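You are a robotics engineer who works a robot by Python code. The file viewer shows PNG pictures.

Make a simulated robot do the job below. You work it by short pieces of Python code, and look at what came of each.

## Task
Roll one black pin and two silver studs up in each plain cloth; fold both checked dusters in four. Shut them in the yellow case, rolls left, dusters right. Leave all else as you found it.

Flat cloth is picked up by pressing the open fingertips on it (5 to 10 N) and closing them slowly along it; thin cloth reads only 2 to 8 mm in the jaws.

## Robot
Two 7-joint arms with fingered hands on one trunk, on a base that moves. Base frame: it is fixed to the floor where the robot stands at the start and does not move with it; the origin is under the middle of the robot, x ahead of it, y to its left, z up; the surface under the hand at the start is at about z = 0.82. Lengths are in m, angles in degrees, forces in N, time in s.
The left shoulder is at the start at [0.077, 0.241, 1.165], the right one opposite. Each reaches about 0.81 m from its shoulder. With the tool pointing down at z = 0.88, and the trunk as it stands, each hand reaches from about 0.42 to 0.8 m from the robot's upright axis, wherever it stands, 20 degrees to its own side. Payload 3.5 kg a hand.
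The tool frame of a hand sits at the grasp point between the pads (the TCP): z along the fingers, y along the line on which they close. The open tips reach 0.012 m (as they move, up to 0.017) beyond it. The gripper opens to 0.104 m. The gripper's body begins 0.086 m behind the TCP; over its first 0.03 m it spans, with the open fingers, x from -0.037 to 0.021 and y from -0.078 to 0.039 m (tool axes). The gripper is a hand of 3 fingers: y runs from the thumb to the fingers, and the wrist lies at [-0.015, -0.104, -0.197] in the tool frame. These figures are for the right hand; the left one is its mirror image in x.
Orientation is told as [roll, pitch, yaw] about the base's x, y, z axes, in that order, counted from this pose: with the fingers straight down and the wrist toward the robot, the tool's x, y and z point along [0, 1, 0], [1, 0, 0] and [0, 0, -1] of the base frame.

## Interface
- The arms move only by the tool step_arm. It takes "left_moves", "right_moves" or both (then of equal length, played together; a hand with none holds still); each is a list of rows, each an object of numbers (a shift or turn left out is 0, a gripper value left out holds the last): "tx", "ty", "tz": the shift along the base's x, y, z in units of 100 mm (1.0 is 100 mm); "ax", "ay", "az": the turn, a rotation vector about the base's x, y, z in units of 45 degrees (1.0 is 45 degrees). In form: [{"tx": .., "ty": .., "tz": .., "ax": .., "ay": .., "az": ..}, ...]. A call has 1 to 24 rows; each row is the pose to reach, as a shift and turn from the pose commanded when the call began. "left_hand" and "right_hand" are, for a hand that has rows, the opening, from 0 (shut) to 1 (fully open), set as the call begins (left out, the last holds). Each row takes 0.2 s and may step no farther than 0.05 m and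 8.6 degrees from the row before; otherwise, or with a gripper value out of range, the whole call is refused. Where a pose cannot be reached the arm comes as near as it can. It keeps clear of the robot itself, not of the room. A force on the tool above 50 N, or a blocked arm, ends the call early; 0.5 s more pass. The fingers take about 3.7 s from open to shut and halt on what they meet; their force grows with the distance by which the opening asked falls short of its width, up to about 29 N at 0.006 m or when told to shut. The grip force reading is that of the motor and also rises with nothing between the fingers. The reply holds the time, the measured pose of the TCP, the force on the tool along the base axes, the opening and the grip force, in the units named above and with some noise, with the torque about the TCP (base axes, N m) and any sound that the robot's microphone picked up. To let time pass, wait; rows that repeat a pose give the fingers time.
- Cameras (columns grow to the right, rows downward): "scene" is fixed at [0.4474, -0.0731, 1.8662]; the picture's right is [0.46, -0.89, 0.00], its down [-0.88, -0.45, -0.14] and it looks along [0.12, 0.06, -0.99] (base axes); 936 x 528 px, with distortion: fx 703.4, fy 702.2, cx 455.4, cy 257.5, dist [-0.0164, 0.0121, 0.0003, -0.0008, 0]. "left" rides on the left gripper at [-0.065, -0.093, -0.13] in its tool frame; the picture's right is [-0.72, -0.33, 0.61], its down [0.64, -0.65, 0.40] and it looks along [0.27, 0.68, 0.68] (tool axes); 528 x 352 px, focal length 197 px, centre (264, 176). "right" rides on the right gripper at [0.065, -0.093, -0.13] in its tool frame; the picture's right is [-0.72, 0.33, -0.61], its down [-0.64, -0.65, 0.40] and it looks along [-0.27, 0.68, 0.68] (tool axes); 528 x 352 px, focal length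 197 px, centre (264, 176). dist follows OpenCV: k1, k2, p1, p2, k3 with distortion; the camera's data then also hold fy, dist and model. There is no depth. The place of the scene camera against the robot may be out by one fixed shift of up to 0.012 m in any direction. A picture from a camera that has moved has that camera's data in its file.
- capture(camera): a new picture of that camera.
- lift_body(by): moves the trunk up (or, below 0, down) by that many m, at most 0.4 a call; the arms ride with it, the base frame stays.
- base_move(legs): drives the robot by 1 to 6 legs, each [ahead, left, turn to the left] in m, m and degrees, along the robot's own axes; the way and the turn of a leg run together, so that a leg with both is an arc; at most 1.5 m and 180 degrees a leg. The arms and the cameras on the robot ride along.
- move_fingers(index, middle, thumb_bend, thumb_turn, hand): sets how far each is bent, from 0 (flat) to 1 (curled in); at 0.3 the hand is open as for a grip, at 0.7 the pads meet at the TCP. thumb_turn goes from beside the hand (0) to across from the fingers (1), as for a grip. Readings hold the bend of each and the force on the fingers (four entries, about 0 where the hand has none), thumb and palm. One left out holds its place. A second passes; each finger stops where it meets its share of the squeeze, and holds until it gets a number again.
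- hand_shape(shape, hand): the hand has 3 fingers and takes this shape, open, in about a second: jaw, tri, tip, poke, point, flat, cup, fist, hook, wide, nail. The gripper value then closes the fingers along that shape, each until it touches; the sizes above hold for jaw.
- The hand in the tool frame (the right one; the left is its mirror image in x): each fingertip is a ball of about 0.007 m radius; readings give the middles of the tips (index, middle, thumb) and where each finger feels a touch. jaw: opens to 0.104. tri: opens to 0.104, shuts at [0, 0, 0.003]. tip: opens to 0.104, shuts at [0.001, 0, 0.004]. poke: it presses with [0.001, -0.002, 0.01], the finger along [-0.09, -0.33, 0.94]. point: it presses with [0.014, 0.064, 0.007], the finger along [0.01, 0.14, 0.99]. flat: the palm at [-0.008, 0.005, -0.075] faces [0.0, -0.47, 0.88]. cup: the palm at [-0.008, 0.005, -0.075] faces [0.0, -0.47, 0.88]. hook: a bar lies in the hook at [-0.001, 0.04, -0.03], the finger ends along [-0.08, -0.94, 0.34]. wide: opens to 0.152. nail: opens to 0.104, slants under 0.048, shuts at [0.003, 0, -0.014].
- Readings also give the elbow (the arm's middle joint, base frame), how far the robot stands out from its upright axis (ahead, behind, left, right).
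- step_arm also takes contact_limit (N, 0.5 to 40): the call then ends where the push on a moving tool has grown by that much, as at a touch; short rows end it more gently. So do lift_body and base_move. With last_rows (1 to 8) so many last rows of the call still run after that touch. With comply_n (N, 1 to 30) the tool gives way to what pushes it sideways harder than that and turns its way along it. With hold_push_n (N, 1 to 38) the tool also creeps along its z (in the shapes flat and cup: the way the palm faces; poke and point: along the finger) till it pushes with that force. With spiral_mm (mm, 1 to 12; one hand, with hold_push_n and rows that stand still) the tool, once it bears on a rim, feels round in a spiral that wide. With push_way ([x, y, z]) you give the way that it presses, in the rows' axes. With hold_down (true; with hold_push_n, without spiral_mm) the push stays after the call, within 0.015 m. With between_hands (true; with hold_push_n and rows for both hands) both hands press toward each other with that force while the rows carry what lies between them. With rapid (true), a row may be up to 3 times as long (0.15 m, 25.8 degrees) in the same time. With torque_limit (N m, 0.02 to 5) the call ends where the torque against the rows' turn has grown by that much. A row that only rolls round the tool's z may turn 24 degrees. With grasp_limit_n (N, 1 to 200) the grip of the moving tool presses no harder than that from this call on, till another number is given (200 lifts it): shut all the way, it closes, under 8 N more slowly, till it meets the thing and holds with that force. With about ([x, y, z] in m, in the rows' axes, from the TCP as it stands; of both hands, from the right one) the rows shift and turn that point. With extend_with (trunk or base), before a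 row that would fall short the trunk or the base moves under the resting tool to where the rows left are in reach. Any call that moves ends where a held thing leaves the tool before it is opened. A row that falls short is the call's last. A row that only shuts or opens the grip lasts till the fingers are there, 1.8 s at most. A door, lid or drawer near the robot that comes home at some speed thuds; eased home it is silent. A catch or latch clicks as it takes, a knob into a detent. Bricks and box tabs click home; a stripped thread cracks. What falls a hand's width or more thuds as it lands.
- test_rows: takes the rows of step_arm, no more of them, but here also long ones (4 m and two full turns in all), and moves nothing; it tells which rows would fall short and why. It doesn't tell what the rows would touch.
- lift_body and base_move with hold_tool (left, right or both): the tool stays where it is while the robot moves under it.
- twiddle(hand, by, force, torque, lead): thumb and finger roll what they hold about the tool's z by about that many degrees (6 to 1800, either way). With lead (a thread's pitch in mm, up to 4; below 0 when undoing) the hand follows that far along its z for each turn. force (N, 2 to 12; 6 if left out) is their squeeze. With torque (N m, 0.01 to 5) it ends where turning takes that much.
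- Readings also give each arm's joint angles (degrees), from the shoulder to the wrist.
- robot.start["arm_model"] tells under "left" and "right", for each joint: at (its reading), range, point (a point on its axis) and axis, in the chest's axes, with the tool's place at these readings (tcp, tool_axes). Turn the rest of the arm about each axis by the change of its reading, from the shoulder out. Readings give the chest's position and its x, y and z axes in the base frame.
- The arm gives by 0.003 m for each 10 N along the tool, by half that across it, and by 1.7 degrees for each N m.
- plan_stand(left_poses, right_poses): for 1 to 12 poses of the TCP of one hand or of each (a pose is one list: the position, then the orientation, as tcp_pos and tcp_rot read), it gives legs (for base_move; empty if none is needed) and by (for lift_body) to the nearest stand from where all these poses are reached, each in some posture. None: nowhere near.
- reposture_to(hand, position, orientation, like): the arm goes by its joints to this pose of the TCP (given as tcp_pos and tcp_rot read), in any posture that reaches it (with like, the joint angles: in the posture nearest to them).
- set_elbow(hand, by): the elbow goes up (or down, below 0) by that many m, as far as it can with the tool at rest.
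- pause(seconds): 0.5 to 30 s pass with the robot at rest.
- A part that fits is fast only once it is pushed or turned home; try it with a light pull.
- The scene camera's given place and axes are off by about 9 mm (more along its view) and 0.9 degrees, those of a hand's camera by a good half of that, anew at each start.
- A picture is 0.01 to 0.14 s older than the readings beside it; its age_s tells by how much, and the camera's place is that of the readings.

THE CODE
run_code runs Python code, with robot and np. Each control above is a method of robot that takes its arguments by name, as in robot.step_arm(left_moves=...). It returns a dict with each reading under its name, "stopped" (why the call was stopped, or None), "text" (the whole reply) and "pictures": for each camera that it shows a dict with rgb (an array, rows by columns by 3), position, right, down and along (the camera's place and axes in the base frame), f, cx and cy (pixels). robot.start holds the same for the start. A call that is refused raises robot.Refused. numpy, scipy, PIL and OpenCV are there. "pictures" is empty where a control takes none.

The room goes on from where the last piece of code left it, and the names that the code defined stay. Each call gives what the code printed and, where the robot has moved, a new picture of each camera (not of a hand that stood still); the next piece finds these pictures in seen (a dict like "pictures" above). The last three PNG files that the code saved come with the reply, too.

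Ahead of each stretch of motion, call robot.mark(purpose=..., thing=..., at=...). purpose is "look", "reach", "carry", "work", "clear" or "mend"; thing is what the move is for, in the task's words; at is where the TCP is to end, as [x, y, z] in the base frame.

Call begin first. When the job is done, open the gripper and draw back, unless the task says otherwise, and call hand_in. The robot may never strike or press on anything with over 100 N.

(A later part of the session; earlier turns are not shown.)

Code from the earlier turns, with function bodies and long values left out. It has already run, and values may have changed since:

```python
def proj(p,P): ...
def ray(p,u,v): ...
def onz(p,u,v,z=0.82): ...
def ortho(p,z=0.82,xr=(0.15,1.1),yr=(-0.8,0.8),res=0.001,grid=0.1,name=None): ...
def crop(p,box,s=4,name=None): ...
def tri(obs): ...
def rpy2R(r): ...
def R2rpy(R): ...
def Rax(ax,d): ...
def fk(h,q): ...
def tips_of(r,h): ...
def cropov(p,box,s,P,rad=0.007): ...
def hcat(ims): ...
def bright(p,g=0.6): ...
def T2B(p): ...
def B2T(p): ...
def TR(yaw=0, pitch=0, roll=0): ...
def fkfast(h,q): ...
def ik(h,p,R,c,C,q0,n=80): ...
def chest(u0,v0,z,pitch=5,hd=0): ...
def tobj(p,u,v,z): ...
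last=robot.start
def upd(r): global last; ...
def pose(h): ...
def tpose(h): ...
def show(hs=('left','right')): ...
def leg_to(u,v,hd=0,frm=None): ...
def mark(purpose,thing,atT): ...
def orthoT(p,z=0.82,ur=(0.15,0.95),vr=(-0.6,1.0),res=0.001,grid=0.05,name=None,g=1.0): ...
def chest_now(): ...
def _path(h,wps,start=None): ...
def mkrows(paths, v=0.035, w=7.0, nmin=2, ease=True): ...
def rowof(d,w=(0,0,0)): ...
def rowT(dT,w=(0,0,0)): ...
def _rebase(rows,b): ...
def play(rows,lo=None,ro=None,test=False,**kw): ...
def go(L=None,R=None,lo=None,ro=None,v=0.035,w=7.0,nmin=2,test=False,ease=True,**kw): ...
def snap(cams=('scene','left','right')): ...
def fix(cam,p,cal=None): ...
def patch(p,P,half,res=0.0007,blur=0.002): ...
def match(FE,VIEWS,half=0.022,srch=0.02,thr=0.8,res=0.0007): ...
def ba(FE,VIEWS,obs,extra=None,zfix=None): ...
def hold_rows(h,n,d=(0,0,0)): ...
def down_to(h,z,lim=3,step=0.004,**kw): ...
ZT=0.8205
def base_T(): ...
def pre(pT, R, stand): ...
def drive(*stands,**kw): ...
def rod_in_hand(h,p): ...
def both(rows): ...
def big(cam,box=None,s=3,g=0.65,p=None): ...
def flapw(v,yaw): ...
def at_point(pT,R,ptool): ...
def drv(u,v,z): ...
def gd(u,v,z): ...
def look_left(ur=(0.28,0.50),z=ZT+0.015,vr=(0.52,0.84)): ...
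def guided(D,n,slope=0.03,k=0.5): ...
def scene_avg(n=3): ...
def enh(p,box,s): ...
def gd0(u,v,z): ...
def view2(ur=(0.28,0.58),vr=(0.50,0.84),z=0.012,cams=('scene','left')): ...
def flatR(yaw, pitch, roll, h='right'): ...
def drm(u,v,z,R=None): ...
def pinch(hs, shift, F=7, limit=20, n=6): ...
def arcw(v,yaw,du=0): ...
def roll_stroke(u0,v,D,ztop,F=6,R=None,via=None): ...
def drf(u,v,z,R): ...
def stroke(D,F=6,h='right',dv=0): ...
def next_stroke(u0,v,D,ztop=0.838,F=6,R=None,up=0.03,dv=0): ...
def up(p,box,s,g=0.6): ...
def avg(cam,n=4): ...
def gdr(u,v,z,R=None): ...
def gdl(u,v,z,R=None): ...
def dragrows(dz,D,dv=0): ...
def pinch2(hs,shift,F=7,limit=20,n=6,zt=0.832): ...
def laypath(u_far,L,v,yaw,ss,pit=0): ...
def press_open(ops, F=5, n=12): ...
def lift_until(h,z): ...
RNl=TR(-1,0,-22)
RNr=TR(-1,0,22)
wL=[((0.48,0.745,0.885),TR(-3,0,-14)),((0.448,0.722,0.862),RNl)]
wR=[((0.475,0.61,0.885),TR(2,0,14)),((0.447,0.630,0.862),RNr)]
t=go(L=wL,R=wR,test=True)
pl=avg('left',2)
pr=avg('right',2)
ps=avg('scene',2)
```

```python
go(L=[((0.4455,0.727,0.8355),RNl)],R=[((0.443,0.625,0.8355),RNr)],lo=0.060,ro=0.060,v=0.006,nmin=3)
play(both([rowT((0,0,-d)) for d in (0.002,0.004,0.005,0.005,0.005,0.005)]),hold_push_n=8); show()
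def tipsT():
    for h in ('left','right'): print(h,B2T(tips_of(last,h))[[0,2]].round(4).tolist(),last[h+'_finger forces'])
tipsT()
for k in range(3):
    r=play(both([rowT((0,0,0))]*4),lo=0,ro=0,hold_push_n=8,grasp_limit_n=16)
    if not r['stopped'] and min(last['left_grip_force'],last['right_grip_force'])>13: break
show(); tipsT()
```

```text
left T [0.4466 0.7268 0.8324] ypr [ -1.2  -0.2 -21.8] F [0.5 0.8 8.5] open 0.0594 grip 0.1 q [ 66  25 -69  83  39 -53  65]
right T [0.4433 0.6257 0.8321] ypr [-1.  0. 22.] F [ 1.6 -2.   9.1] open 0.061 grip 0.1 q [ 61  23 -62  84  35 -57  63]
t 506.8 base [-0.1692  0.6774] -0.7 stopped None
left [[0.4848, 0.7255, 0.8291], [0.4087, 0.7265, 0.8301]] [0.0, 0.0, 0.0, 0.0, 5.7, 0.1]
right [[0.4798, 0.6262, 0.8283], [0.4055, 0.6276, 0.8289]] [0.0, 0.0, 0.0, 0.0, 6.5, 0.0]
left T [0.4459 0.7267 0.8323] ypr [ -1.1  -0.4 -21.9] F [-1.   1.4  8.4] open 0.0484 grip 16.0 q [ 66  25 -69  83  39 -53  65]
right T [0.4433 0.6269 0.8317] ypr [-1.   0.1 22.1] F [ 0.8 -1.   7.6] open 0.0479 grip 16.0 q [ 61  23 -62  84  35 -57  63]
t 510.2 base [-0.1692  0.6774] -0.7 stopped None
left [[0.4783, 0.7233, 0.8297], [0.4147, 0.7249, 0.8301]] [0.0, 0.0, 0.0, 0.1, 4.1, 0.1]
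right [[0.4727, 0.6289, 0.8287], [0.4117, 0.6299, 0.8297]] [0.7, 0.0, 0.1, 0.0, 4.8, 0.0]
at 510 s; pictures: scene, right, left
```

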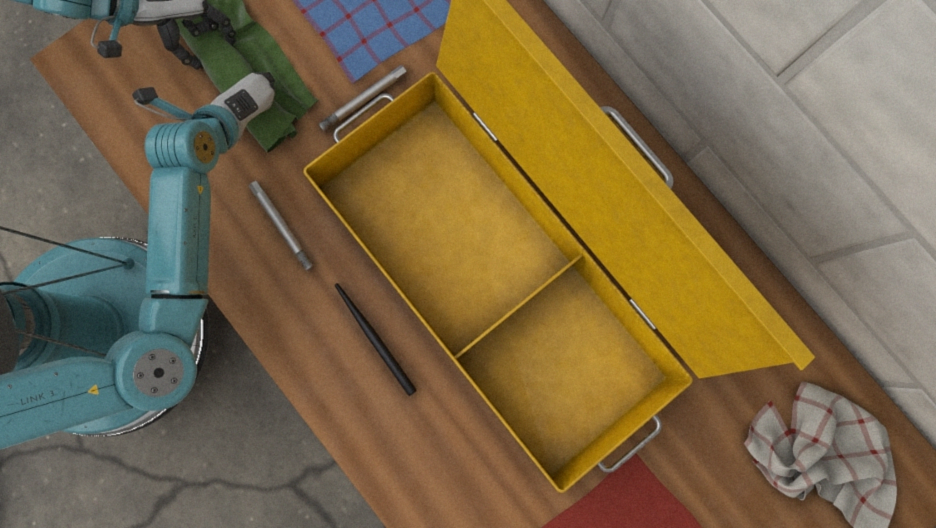

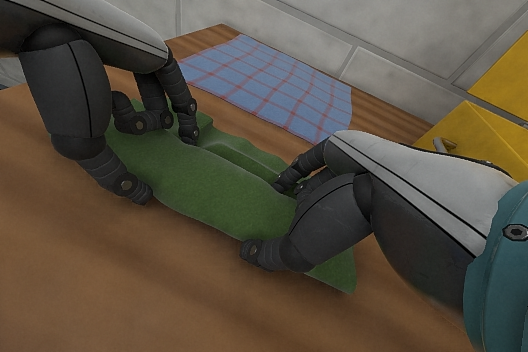

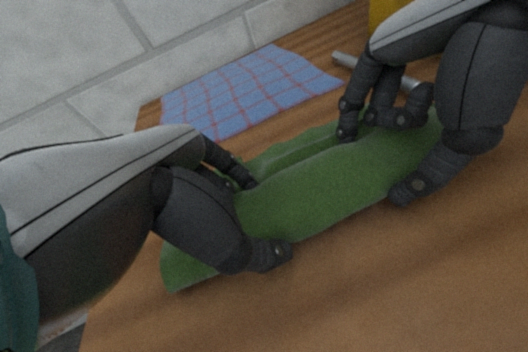

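```python
mark('carry','green cloth roll',(0.443,0.627,0.85))
play(both([rowT((0,0,d)) for d in (0.001,0.003,0.005,0.008,0.011,0.014,0.015,0.015)])); show(); tipsT()
pl=avg('left',2); pr=avg('right',2)
hcat([up(pl,(130,90,500,330),2.2),up(pr,(20,80,390,320),2.2)]).save('a.png')
```

```text
left T [0.4458 0.7267 0.8447] ypr [ -1.1  -0.2 -21.8] F [-1.3 -1.9  2.7] open 0.0406 grip 5.0 q [ 67  26 -69  85  40 -55  65]
right T [0.4423 0.627  0.8416] ypr [-1.   0.2 21.9] F [ 0.4  1.6 -0.6] open 0.0428 grip 15.8 q [ 62  23 -62  85  35 -59  64]
t 512.3 base [-0.1692  0.6774] -0.7 stopped None
left [[0.4729, 0.7247, 0.8411], [0.4178, 0.7266, 0.8426]] [0.0, 0.0, 0.0, 0.1, 2.3, 0.0]
right [[0.4708, 0.627, 0.838], [0.4111, 0.6291, 0.8396]] [0.0, 0.0, 0.1, 0.0, 3.3, 0.0]
at 512 s; pictures: scene, right, left, a.png
```

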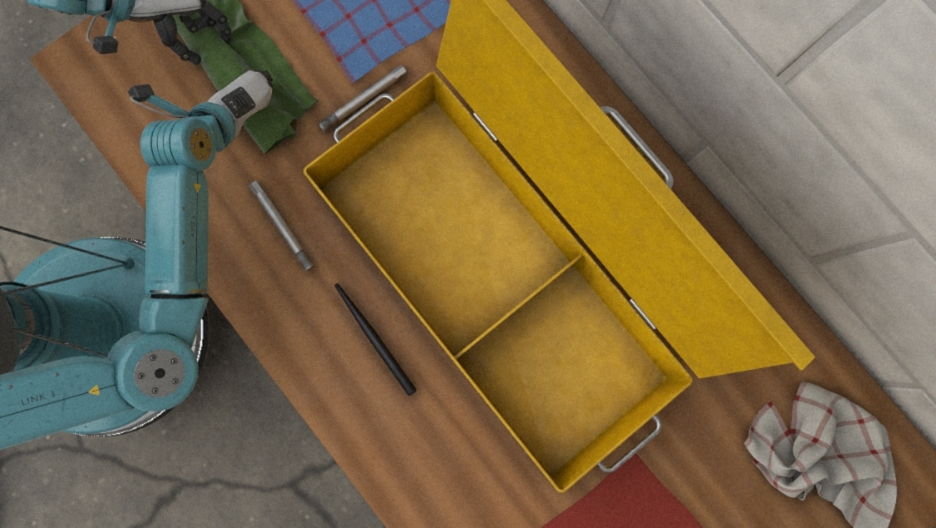

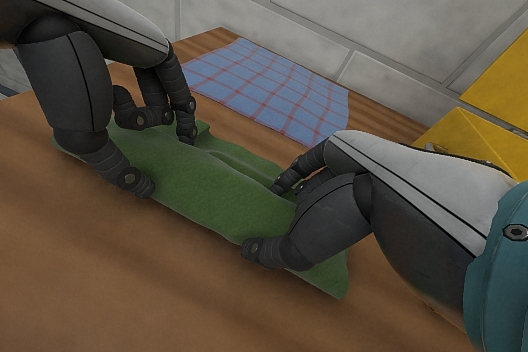

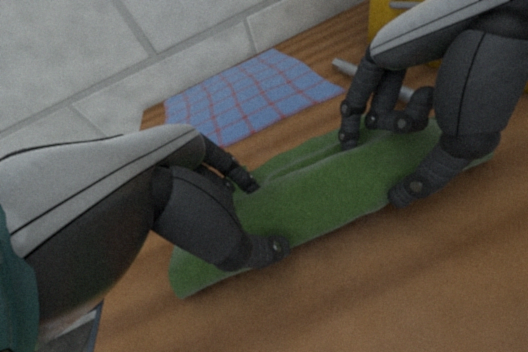

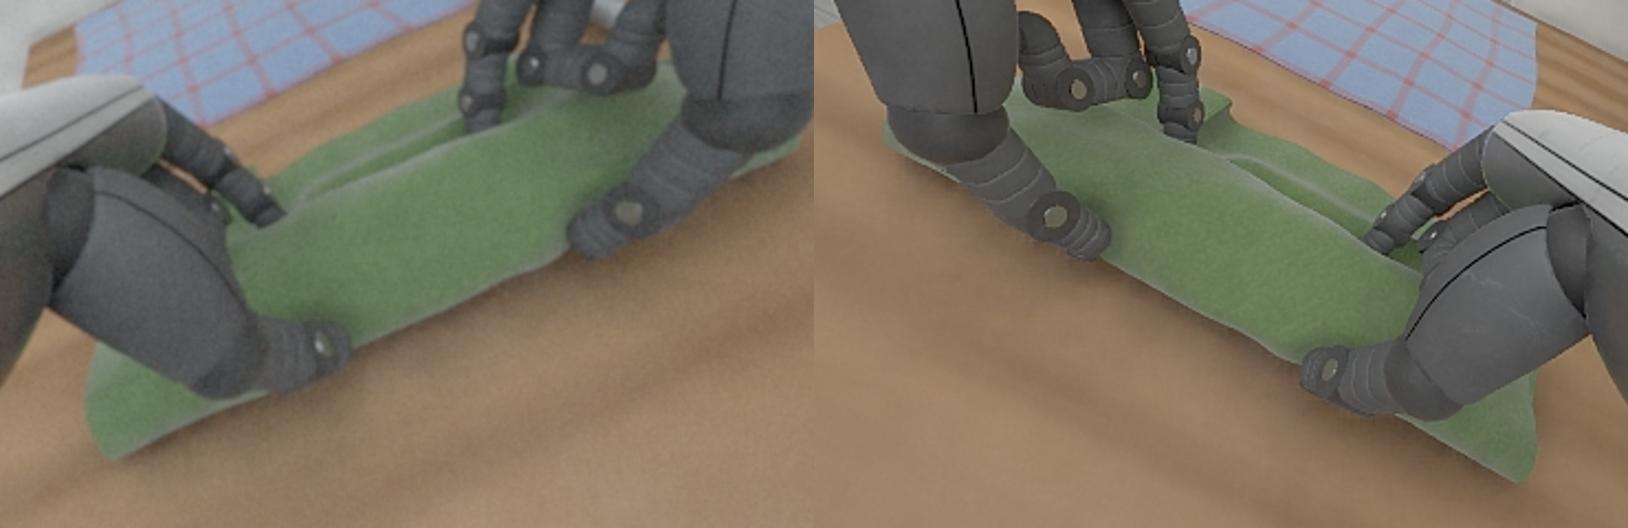

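```python
mark('clear','green cloth roll',(0.443,0.61,0.87))
play(both([rowT((0,0,d)) for d in (0,0,0.002,0.008,0.018,0.026)]),lo=0.058,ro=0.058); show()
pl=avg('left',2); pr=avg('right',2); ps=avg('scene',2)
hcat([orthoT(fix(c,p),z=ZT+0.008,ur=(0.38,0.58),vr=(0.52,0.84),res=0.0006,grid=0.02,g=0.6) for c,p in (('scene',ps),('left',pl),('right',pr))]).save('a.png')
```

```text
left T [0.4454 0.7266 0.8698] ypr [ -1.   -0.3 -21.7] F [-0.  -0.4  1.5] open 0.0585 grip 0.1 q [ 69  26 -68  87  41 -58  66]
right T [0.4422 0.6265 0.8678] ypr [-1.   0.3 21.9] F [ 0.3 -0.3 -0.1] open 0.0597 grip 0.1 q [ 64  24 -60  88  37 -63  64]
t 514.5 base [-0.1692  0.6774] -0.7 stopped None
at 515 s; pictures: scene, right, left, a.png
```

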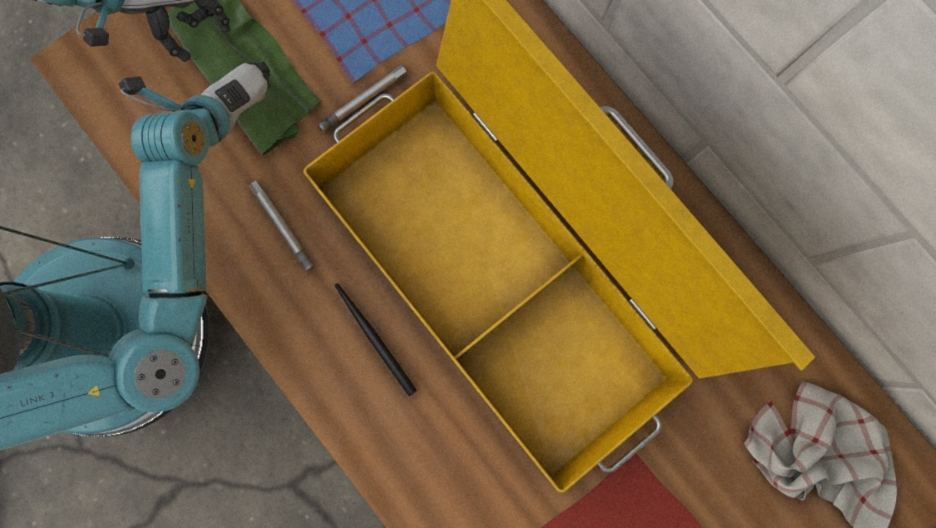

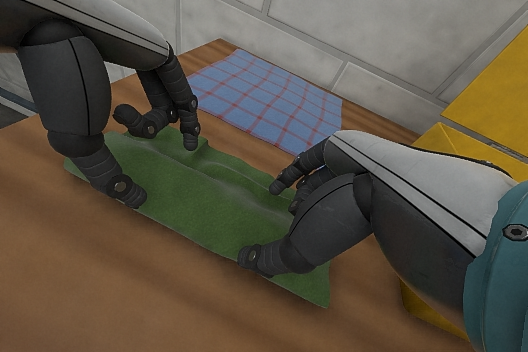

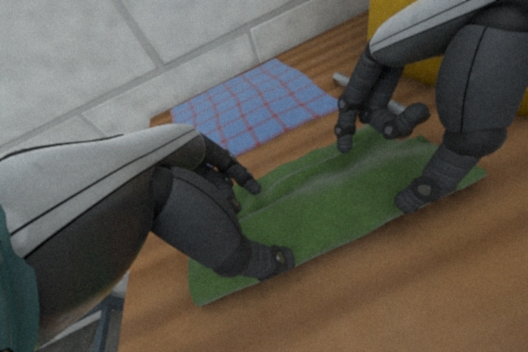

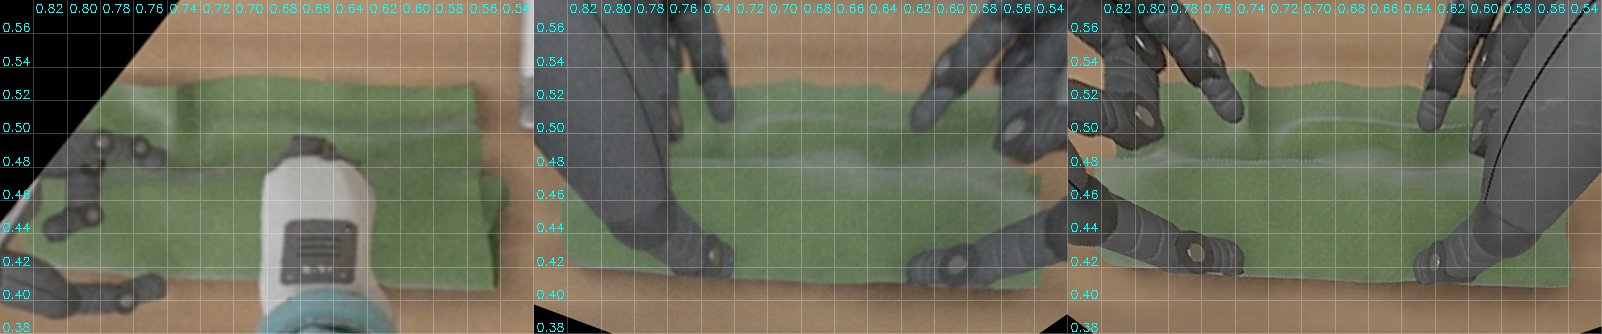

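```python
RB=flatR(4,-17,14)
mark('reach','green cloth roll',drm(0.497,0.675,0.845,RB)[0])
go(L=[((0.445,0.80,0.89),TR(-8,0,-10)),((0.44,0.885,0.895),TR(-18))],R=[((0.43,0.645,0.885),TR(0,-3,18)),((0.41,0.675,0.885),TR(-1,-8,15))],v=0.02,w=5)
upd(robot.hand_shape(shape='flat',hand='right'))
go(R=[drm(0.50,0.675,0.875,RB),drm(0.497,0.675,0.852,RB)],v=0.025)
p,_=tpose('right'); down_to('right',p[2]-0.020,lim=3,step=0.003); print('touch',B2T(tips_of(last,'right'))[1],B2T(last['right_contact_force']),B2T(last['right_wrist_torque']))
show(['right'])
pl=avg('left',2)
up(pl,(260,0,528,240),4).save('a.png')
```

```text
touch [0.4969 0.6732 0.8311] [ 0.1608 -0.3663  0.5   ] [0.0125 0.071  0.05  ]
right T [0.4002 0.6939 0.7857] ypr [ -2.9 -16.3  14.2] F [ 0.2 -0.4  0.5] open 0.096 grip 0.0 q [ 53  14 -75  88  -4 -63  86]
t 521.3 base [-0.1692  0.6774] -0.7 stopped None
at 521 s; pictures: scene, right, left, a.png
```

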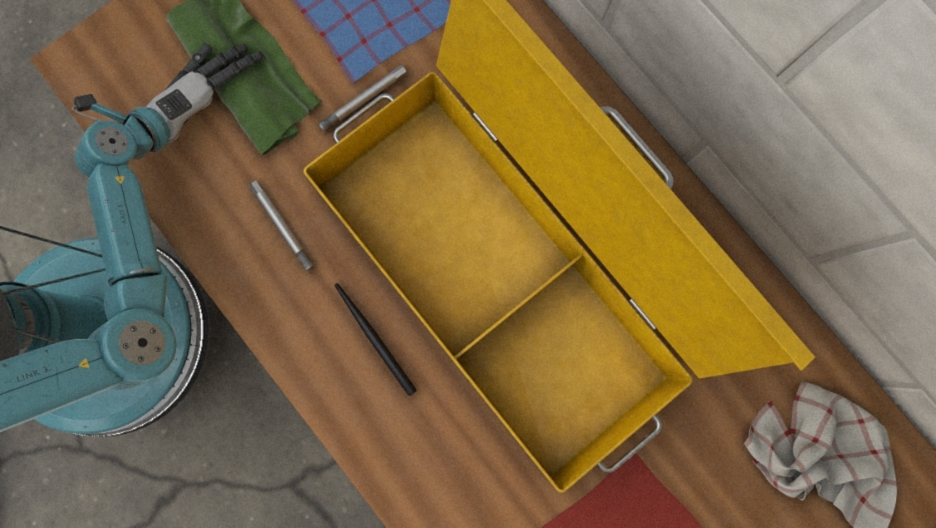

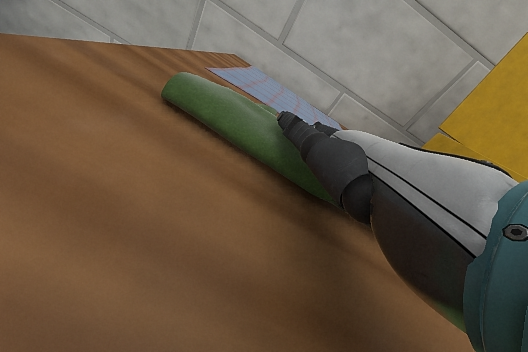

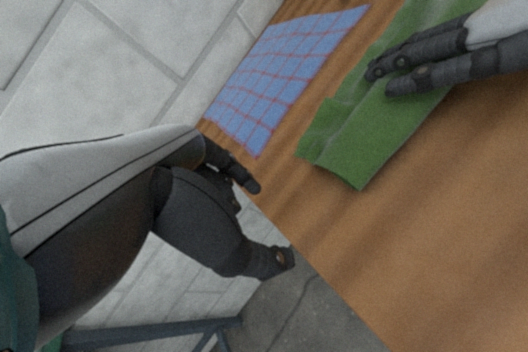

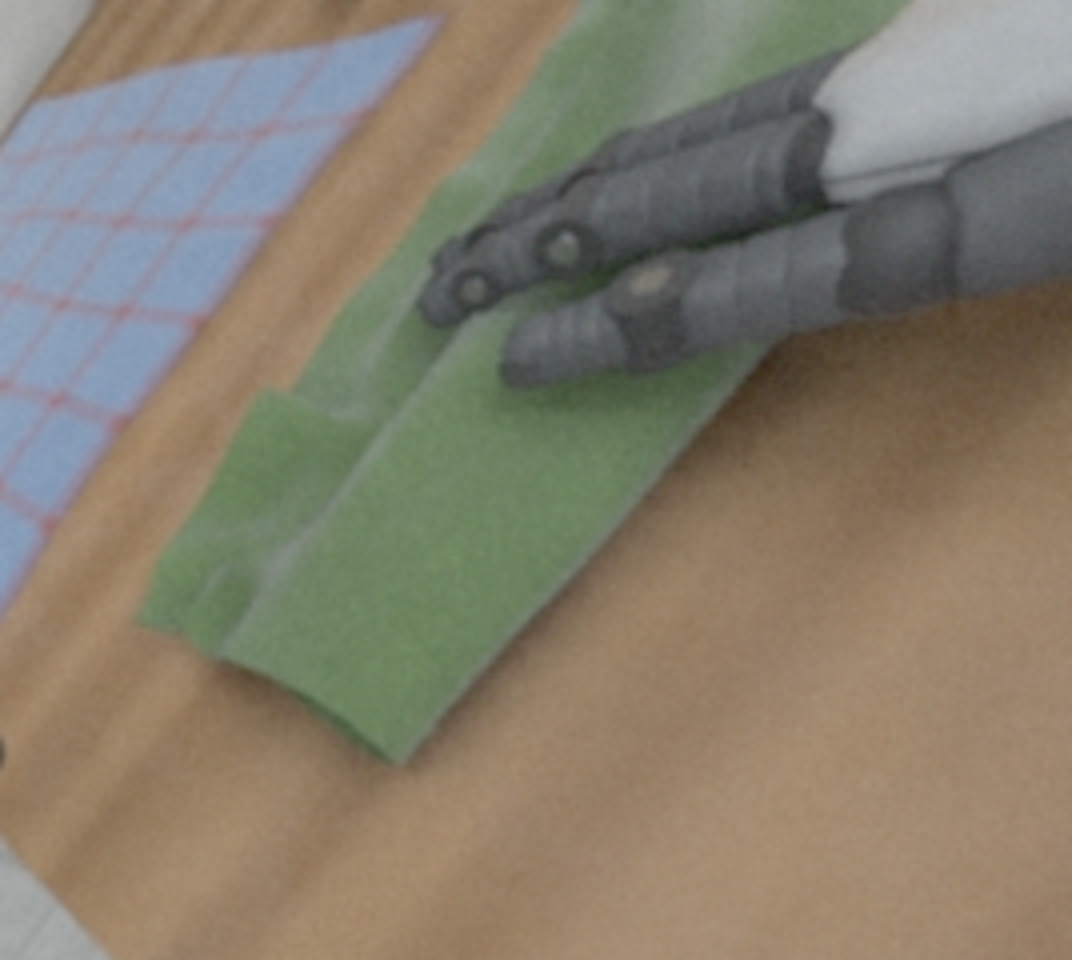

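```python
RB=flatR(4,-22,14)
go(R=[drm(0.497,0.675,0.841,RB)],v=0.006,w=3)
p,_=tpose('right'); down_to('right',p[2]-0.012,lim=3,step=0.002); t0=B2T(tips_of(last,'right'))[1]; print('touch',t0,B2T(last['right_contact_force']),B2T(last['right_wrist_torque']))
def pull_stroke(D,F=8,slope=0.22,h='right'):
    n=max(4,int(D/0.006))
    rows=[rowT((0,0,-0.001)),rowT((0,0,-0.002)),rowT((0,0,-0.002))]+[rowT((-d,0,-0.002+d/2*slope)) for d in np.linspace(D/n,D,n)]
    play({h:rows},hold_push_n=F); show([h]); print(B2T(tips_of(last,h))[1],B2T(last[h+'_wrist_torque']))
if t0[2]>0.8305:
    mark('work','green cloth roll',tpose('right')[0]+(-0.07,0,0.007))
    pull_stroke(0.07)
    view2(ur=(0.32,0.56),vr=(0.50,0.86),z=0.010)
    up(avg('left',2),(260,0,528,260),4).save('a.png')
```

```text
STOPPED: stopped in row 7 (right hand): the force on the tool changed by as much as was asked; the commanded pose now lies on the row's line, as far along as the tool got
touch [0.4969 0.6746 0.8321] [ 1.0541 -0.411   2.6   ] [-0.0578  0.0074  0.06  ]
right T [0.3366 0.6964 0.7838] ypr [ -3.  -21.7  15. ] F [ 4.6 -0.5  6.3] open 0.096 grip 0.1 q [ 43  17 -76 101 -19 -70  90]
t 528.0 base [-0.1692  0.6774] -0.7 stopped None
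[0.4272 0.6757 0.8387] [-0.0972 -0.1519  0.16  ]
at 528 s; pictures: scene, right, c.png, a.png
```

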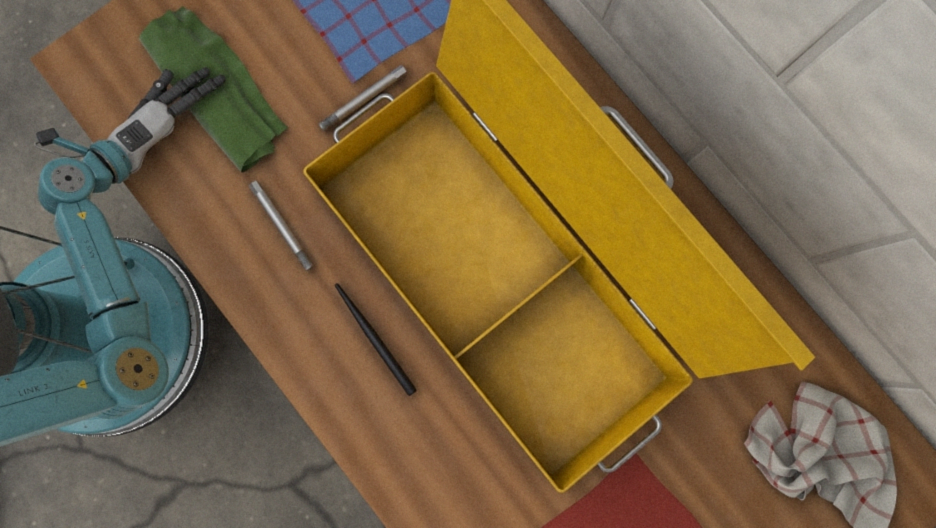

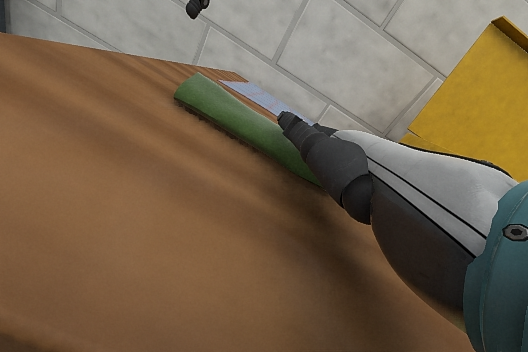

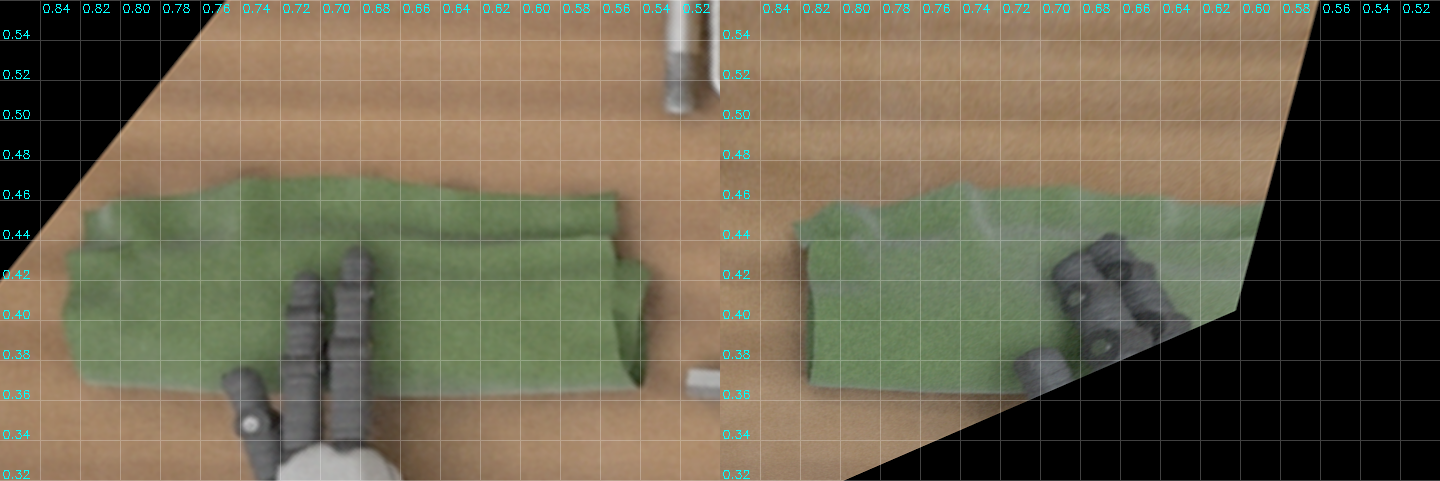

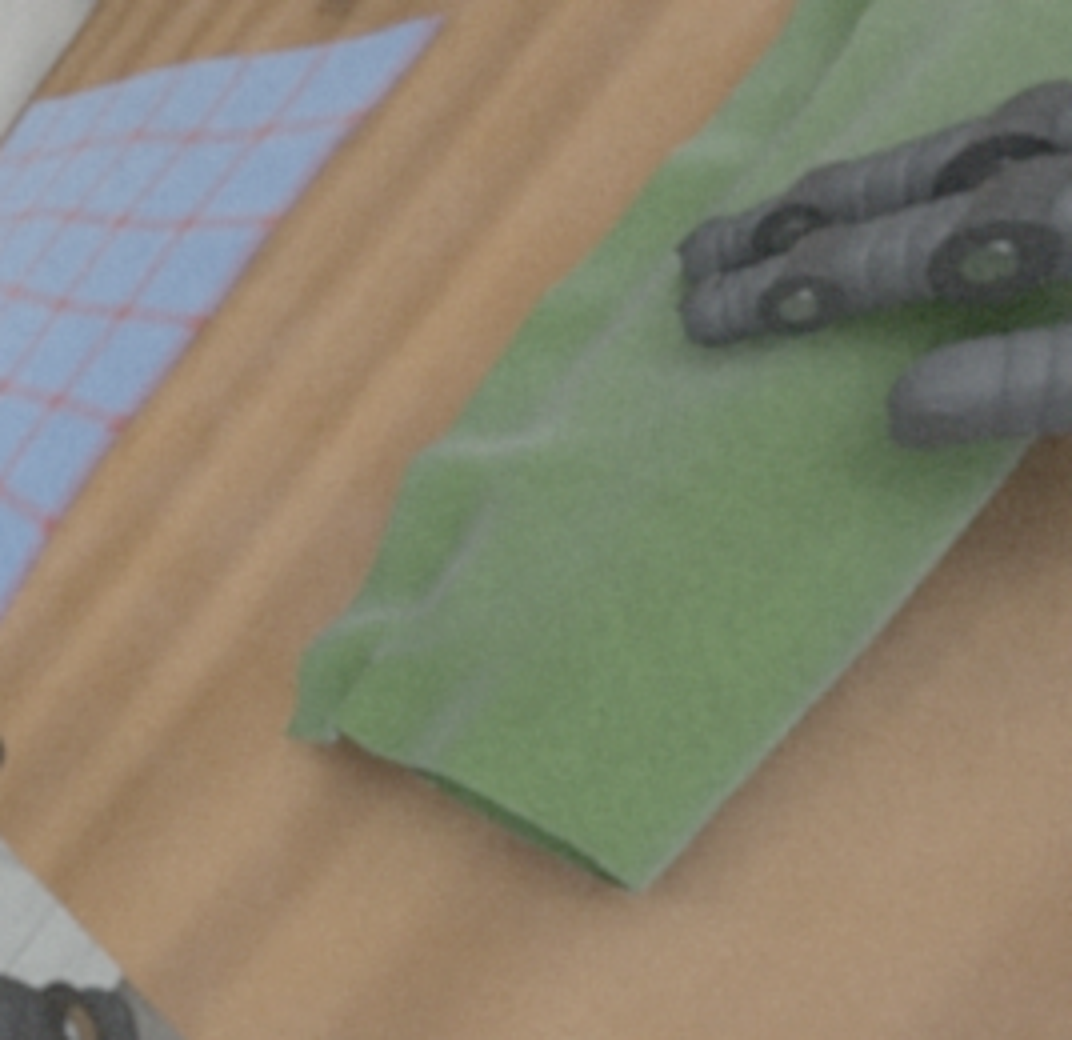

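```python
RB=flatR(4,-30,18)
mark('work','green cloth roll',drm(0.38,0.675,0.846,RB)[0])
w=[drm(0.432,0.675,0.860,flatR(4,-24,15)),drm(0.462,0.675,0.862,RB),drm(0.467,0.675,0.848,RB)]
t=go(R=w+[drm(0.467,0.675,0.834,RB),drm(0.375,0.675,0.842,RB)],test=True)
if 'every row is in reach' in t:
    go(R=w,v=0.016,w=4)
    p,_=tpose('right'); down_to('right',p[2]-0.017,lim=3,step=0.002); t0=B2T(tips_of(last,'right'))[1]; print('touch',t0,B2T(last['right_contact_force']),B2T(last['right_wrist_torque']))
    up(avg('left',2),(260,0,528,260),4).save('a.png')
```

```text
7 rows: every row is in reach
right fingertips at the last pose, as now bent (base frame): [[0.61, 0.491, 0.843], [0.613, 0.466, 0.837], [0.576, 0.532, 0.852]]
STOPPED: stopped in row 5 (right hand): the force on the tool changed by as much as was asked; the commanded pose now lies on the row's line, as far along as the tool got
touch [0.4655 0.6749 0.8357] [ 0.67   -0.0335  0.4   ] [-0.0482  0.1099  0.02  ]
at 531 s; pictures: scene, right, a.png
```

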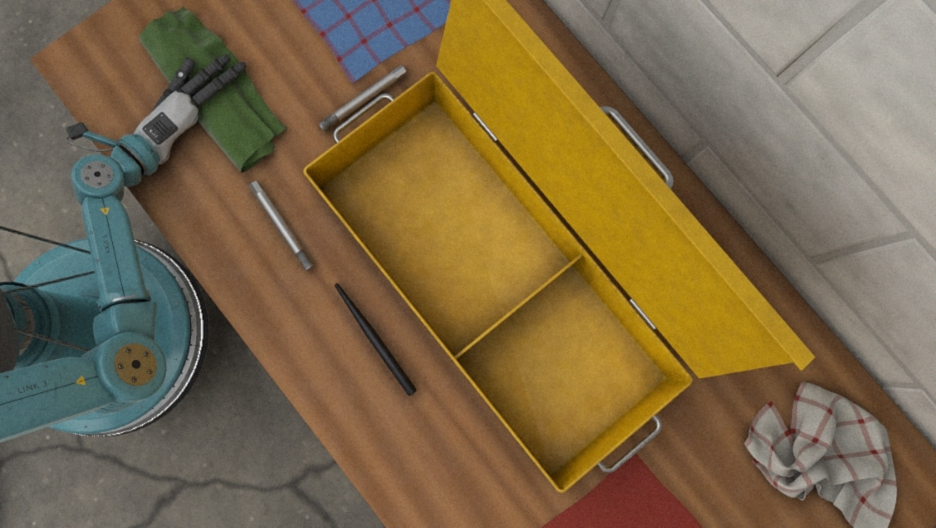

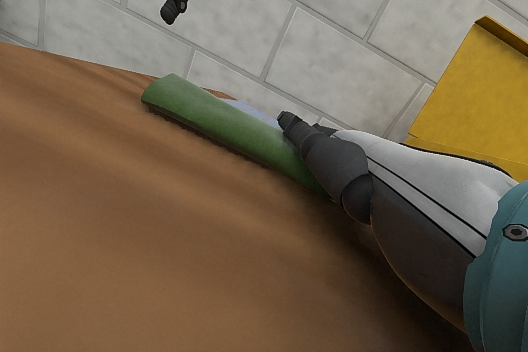

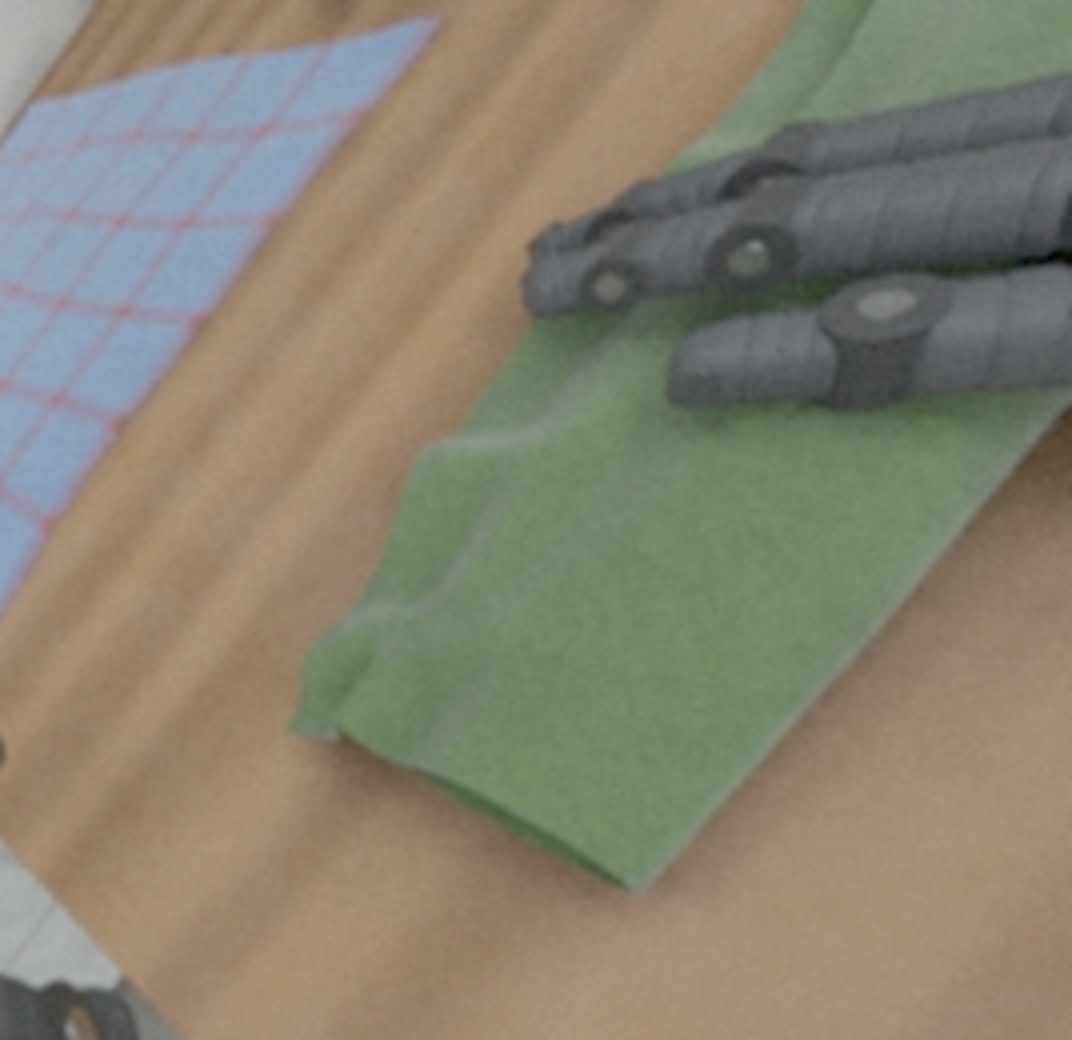

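```python
pull_stroke(0.09,F=7,slope=0.2)
view2(ur=(0.28,0.52),vr=(0.50,0.86),z=0.010)
up(avg('left',2),(260,20,528,300),4).save('a.png')
```

```text
right T [0.293  0.7023 0.7763] ypr [ -5.1 -28.5  20.1] F [ 4.2 -0.8  7. ] open 0.0 grip 0.0 q [ 33  18 -77 104 -38 -67  97]
t 535.5 base [-0.1692  0.6774] -0.7 stopped None
[0.3776 0.677  0.8406] [-0.163  -0.1262  0.15  ]
at 536 s; pictures: scene, right, c.png, a.png
```

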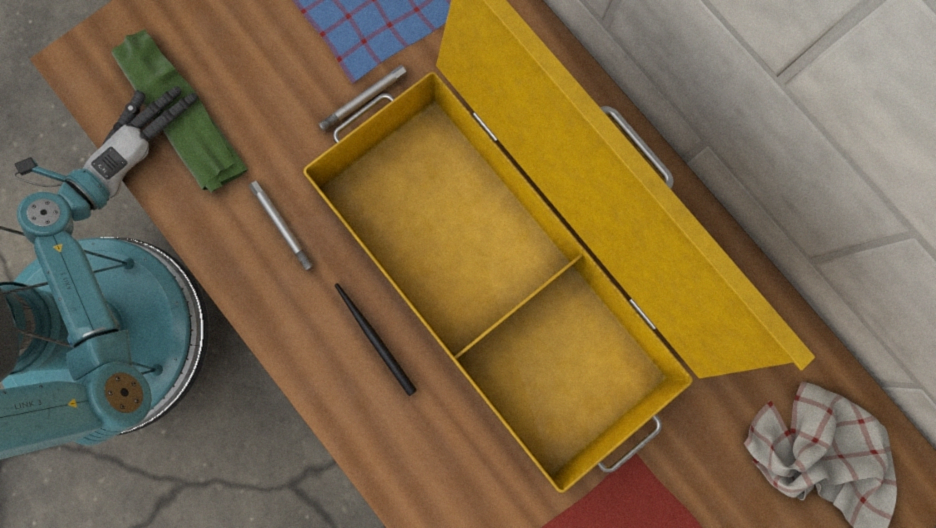

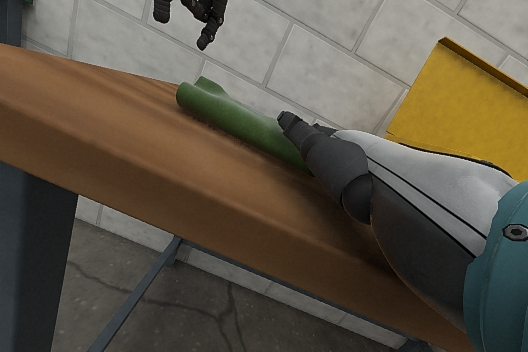

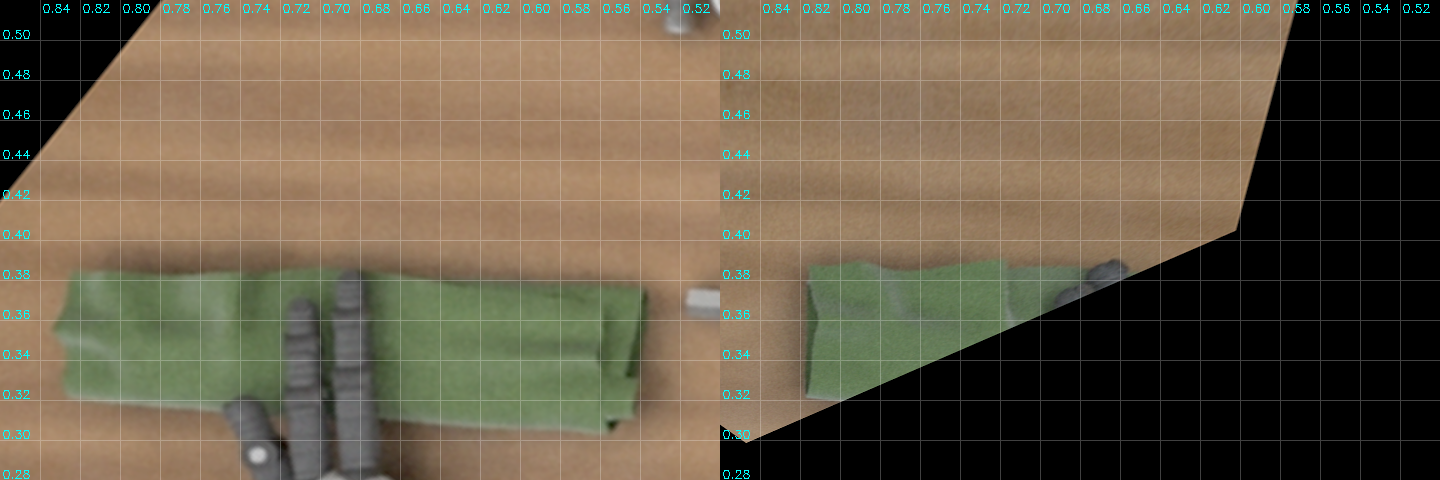

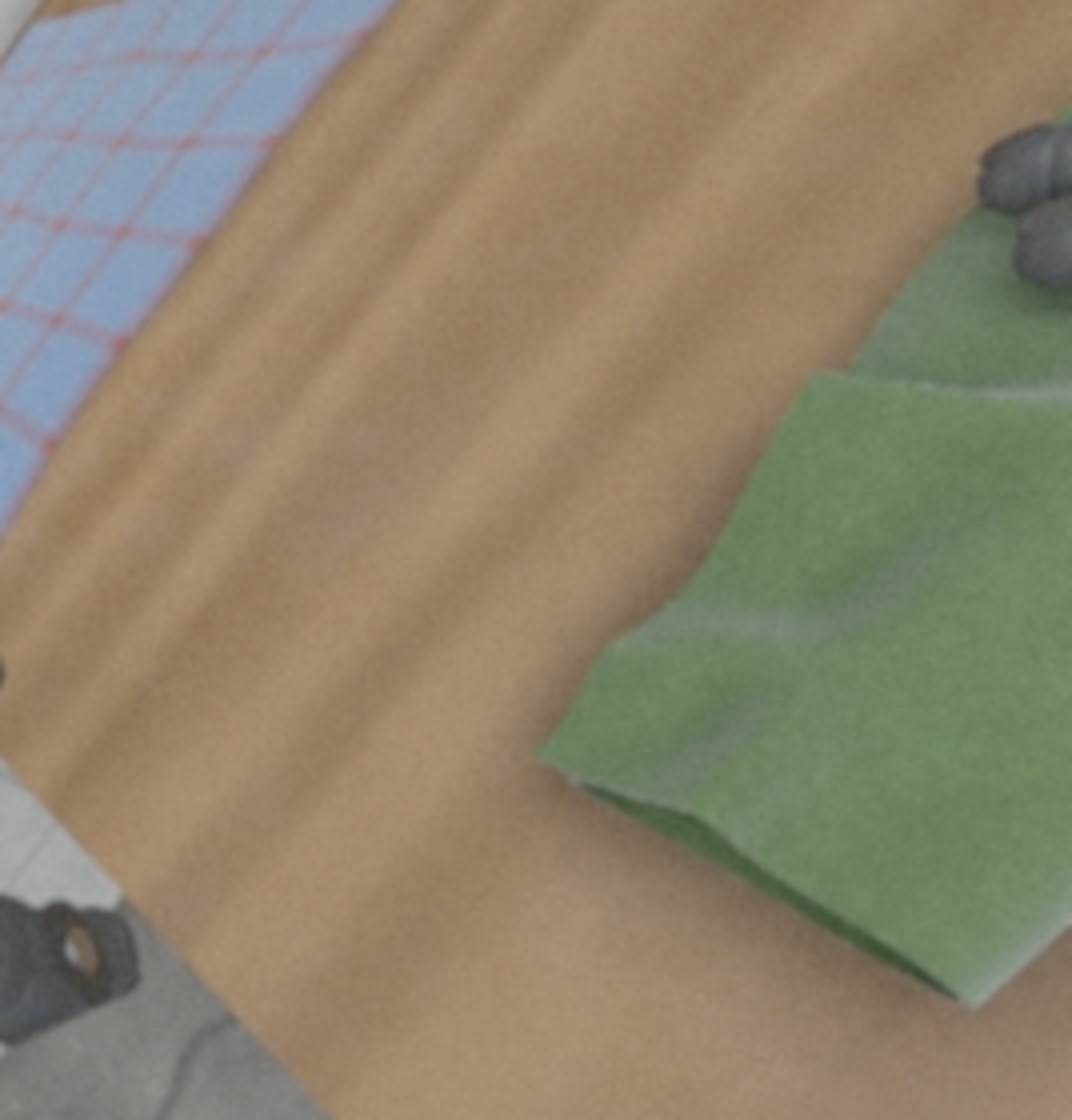

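```python
CAML=np.array([-0.065,-0.093,-0.13]); CAMR=np.array([0.065,-0.093,-0.13])
for yw,pt,zc in ((-70,-60,0.858),(-60,-55,0.862),(-55,-45,0.875),(-50,-60,0.858)):
    R_=TR(yw,pt); p_,_=at_point((0.35,0.935,zc),R_,CAML)
    d=np.array([0.35,0.82,0.83])-np.array([0.35,0.935,zc]); dt=R_.T@T2B(d); 
    px=(264+197*dt@[0.72,-0.33,0.61]/(dt@[0.27,0.68,0.68]),176+197*dt@[0.64,-0.65,0.40]/(dt@[0.27,0.68,0.68]))
    px=(264+197*dt@[-0.72,-0.33,0.61]/(dt@[0.27,0.68,0.68]),px[1])
    print(yw,pt,p_.round(3),'thumb',(p_+B2T(R_@np.array([0,-0.036,0.003]))).round(3),'wrist',(p_+B2T(R_@np.array([0.015,-0.104,-0.197]))).round(3),np.round(px))
    go(L=[(p_,R_)],test=True)
```

```text
-70 -60 [0.465 0.808 0.874] thumb [0.46  0.822 0.841] wrist [0.403 1.022 0.882] [464. 172.]
13 rows: every row is in reach
left fingertips at the last pose, as now bent (base frame): [[0.75, 0.531, 0.903], [0.763, 0.594, 0.894], [0.752, 0.568, 0.84]]
-60 -55 [0.486 0.829 0.864] thumb [0.477 0.845 0.832] wrist [0.389 1.028 0.891] [511. 131.]
12 rows: every row is in reach
left fingertips at the last pose, as now bent (base frame): [[0.781, 0.54, 0.891], [0.783, 0.605, 0.887], [0.776, 0.582, 0.832]]
-55 -45 [0.494 0.843 0.849] thumb [0.48  0.862 0.821] wrist [0.384 1.026 0.915] [524. 107.]
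10 rows: every row is in reach
left fingertips at the last pose, as now bent (base frame): [[0.797, 0.546, 0.871], [0.793, 0.611, 0.879], [0.786, 0.597, 0.821]]
-50 -60 [0.502 0.855 0.874] thumb [0.492 0.867 0.841] wrist [0.37  1.035 0.882] [629.  90.]
12 rows: every row is in reach
left fingertips at the last pose, as now bent (base frame): [[0.809, 0.56, 0.903], [0.8, 0.624, 0.894], [0.799, 0.596, 0.84]]
at 536 s; pictures: scene
```

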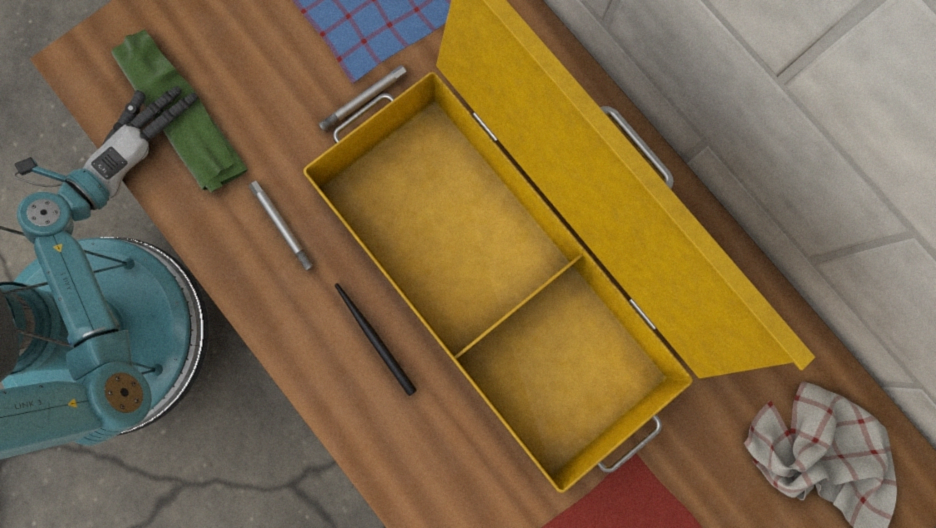

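```python
mark('look','green cloth roll',(0.45,0.79,0.885))
R_=TR(-76,-60); p_,_=at_point((0.35,0.925,0.866),R_,CAML)
wL=[((0.45,0.85,0.915),TR(-48,-30)),(p_,R_)]
wR=[drm(0.385,0.672,0.875,flatR(4,-24,15)),((0.35,0.58,0.875),TR(4,-6,4))]
t=go(L=wL,R=wR,test=True)
if 'every row is in reach' in t:
    go(L=wL,R=wR,lo=0.03,v=0.025); show()
    pl=avg('left',6); pr=avg('right',3)
    c_=proj(fix('left',pl),T2B([[0.35,0.82,0.83]]))[0]; print(c_)
    im=up(pl,(int(c_[0])-75,int(c_[1])-90,int(c_[0])+75,int(c_[1])+90),6,0.45); im.save('a.png')
    up(pr,(60,60,360,352),3.5,0.5).save('b.png')
```

```text
14 rows: every row is in reach
left fingertips at the last pose, as now bent (base frame): [[0.726, 0.517, 0.911], [0.746, 0.579, 0.902], [0.732, 0.554, 0.848]]
right fingertips at the last pose, as now bent (base frame): [[0.643, 0.368, 0.906], [0.646, 0.343, 0.9], [0.613, 0.408, 0.926]]
left T [0.4518 0.7863 0.8813] ypr [-76.2 -59.8   0.2] F [-2.1  0.1  2.5] open 0.0309 grip 0.0 q [  62   15  -34   20  138  -82 -112]
right T [0.3478 0.5796 0.8711] ypr [ 3.5 -5.7  4.3] F [-0.3 -0.1 -0.6] open 0.0 grip 0.1 q [ 53  31 -59 116  20 -85  62]
t 539.0 base [-0.1692  0.6774] -0.7 stopped None
[461.6825 209.868 ]
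at 539 s; pictures: scene, right, left, a.png, b.png
```

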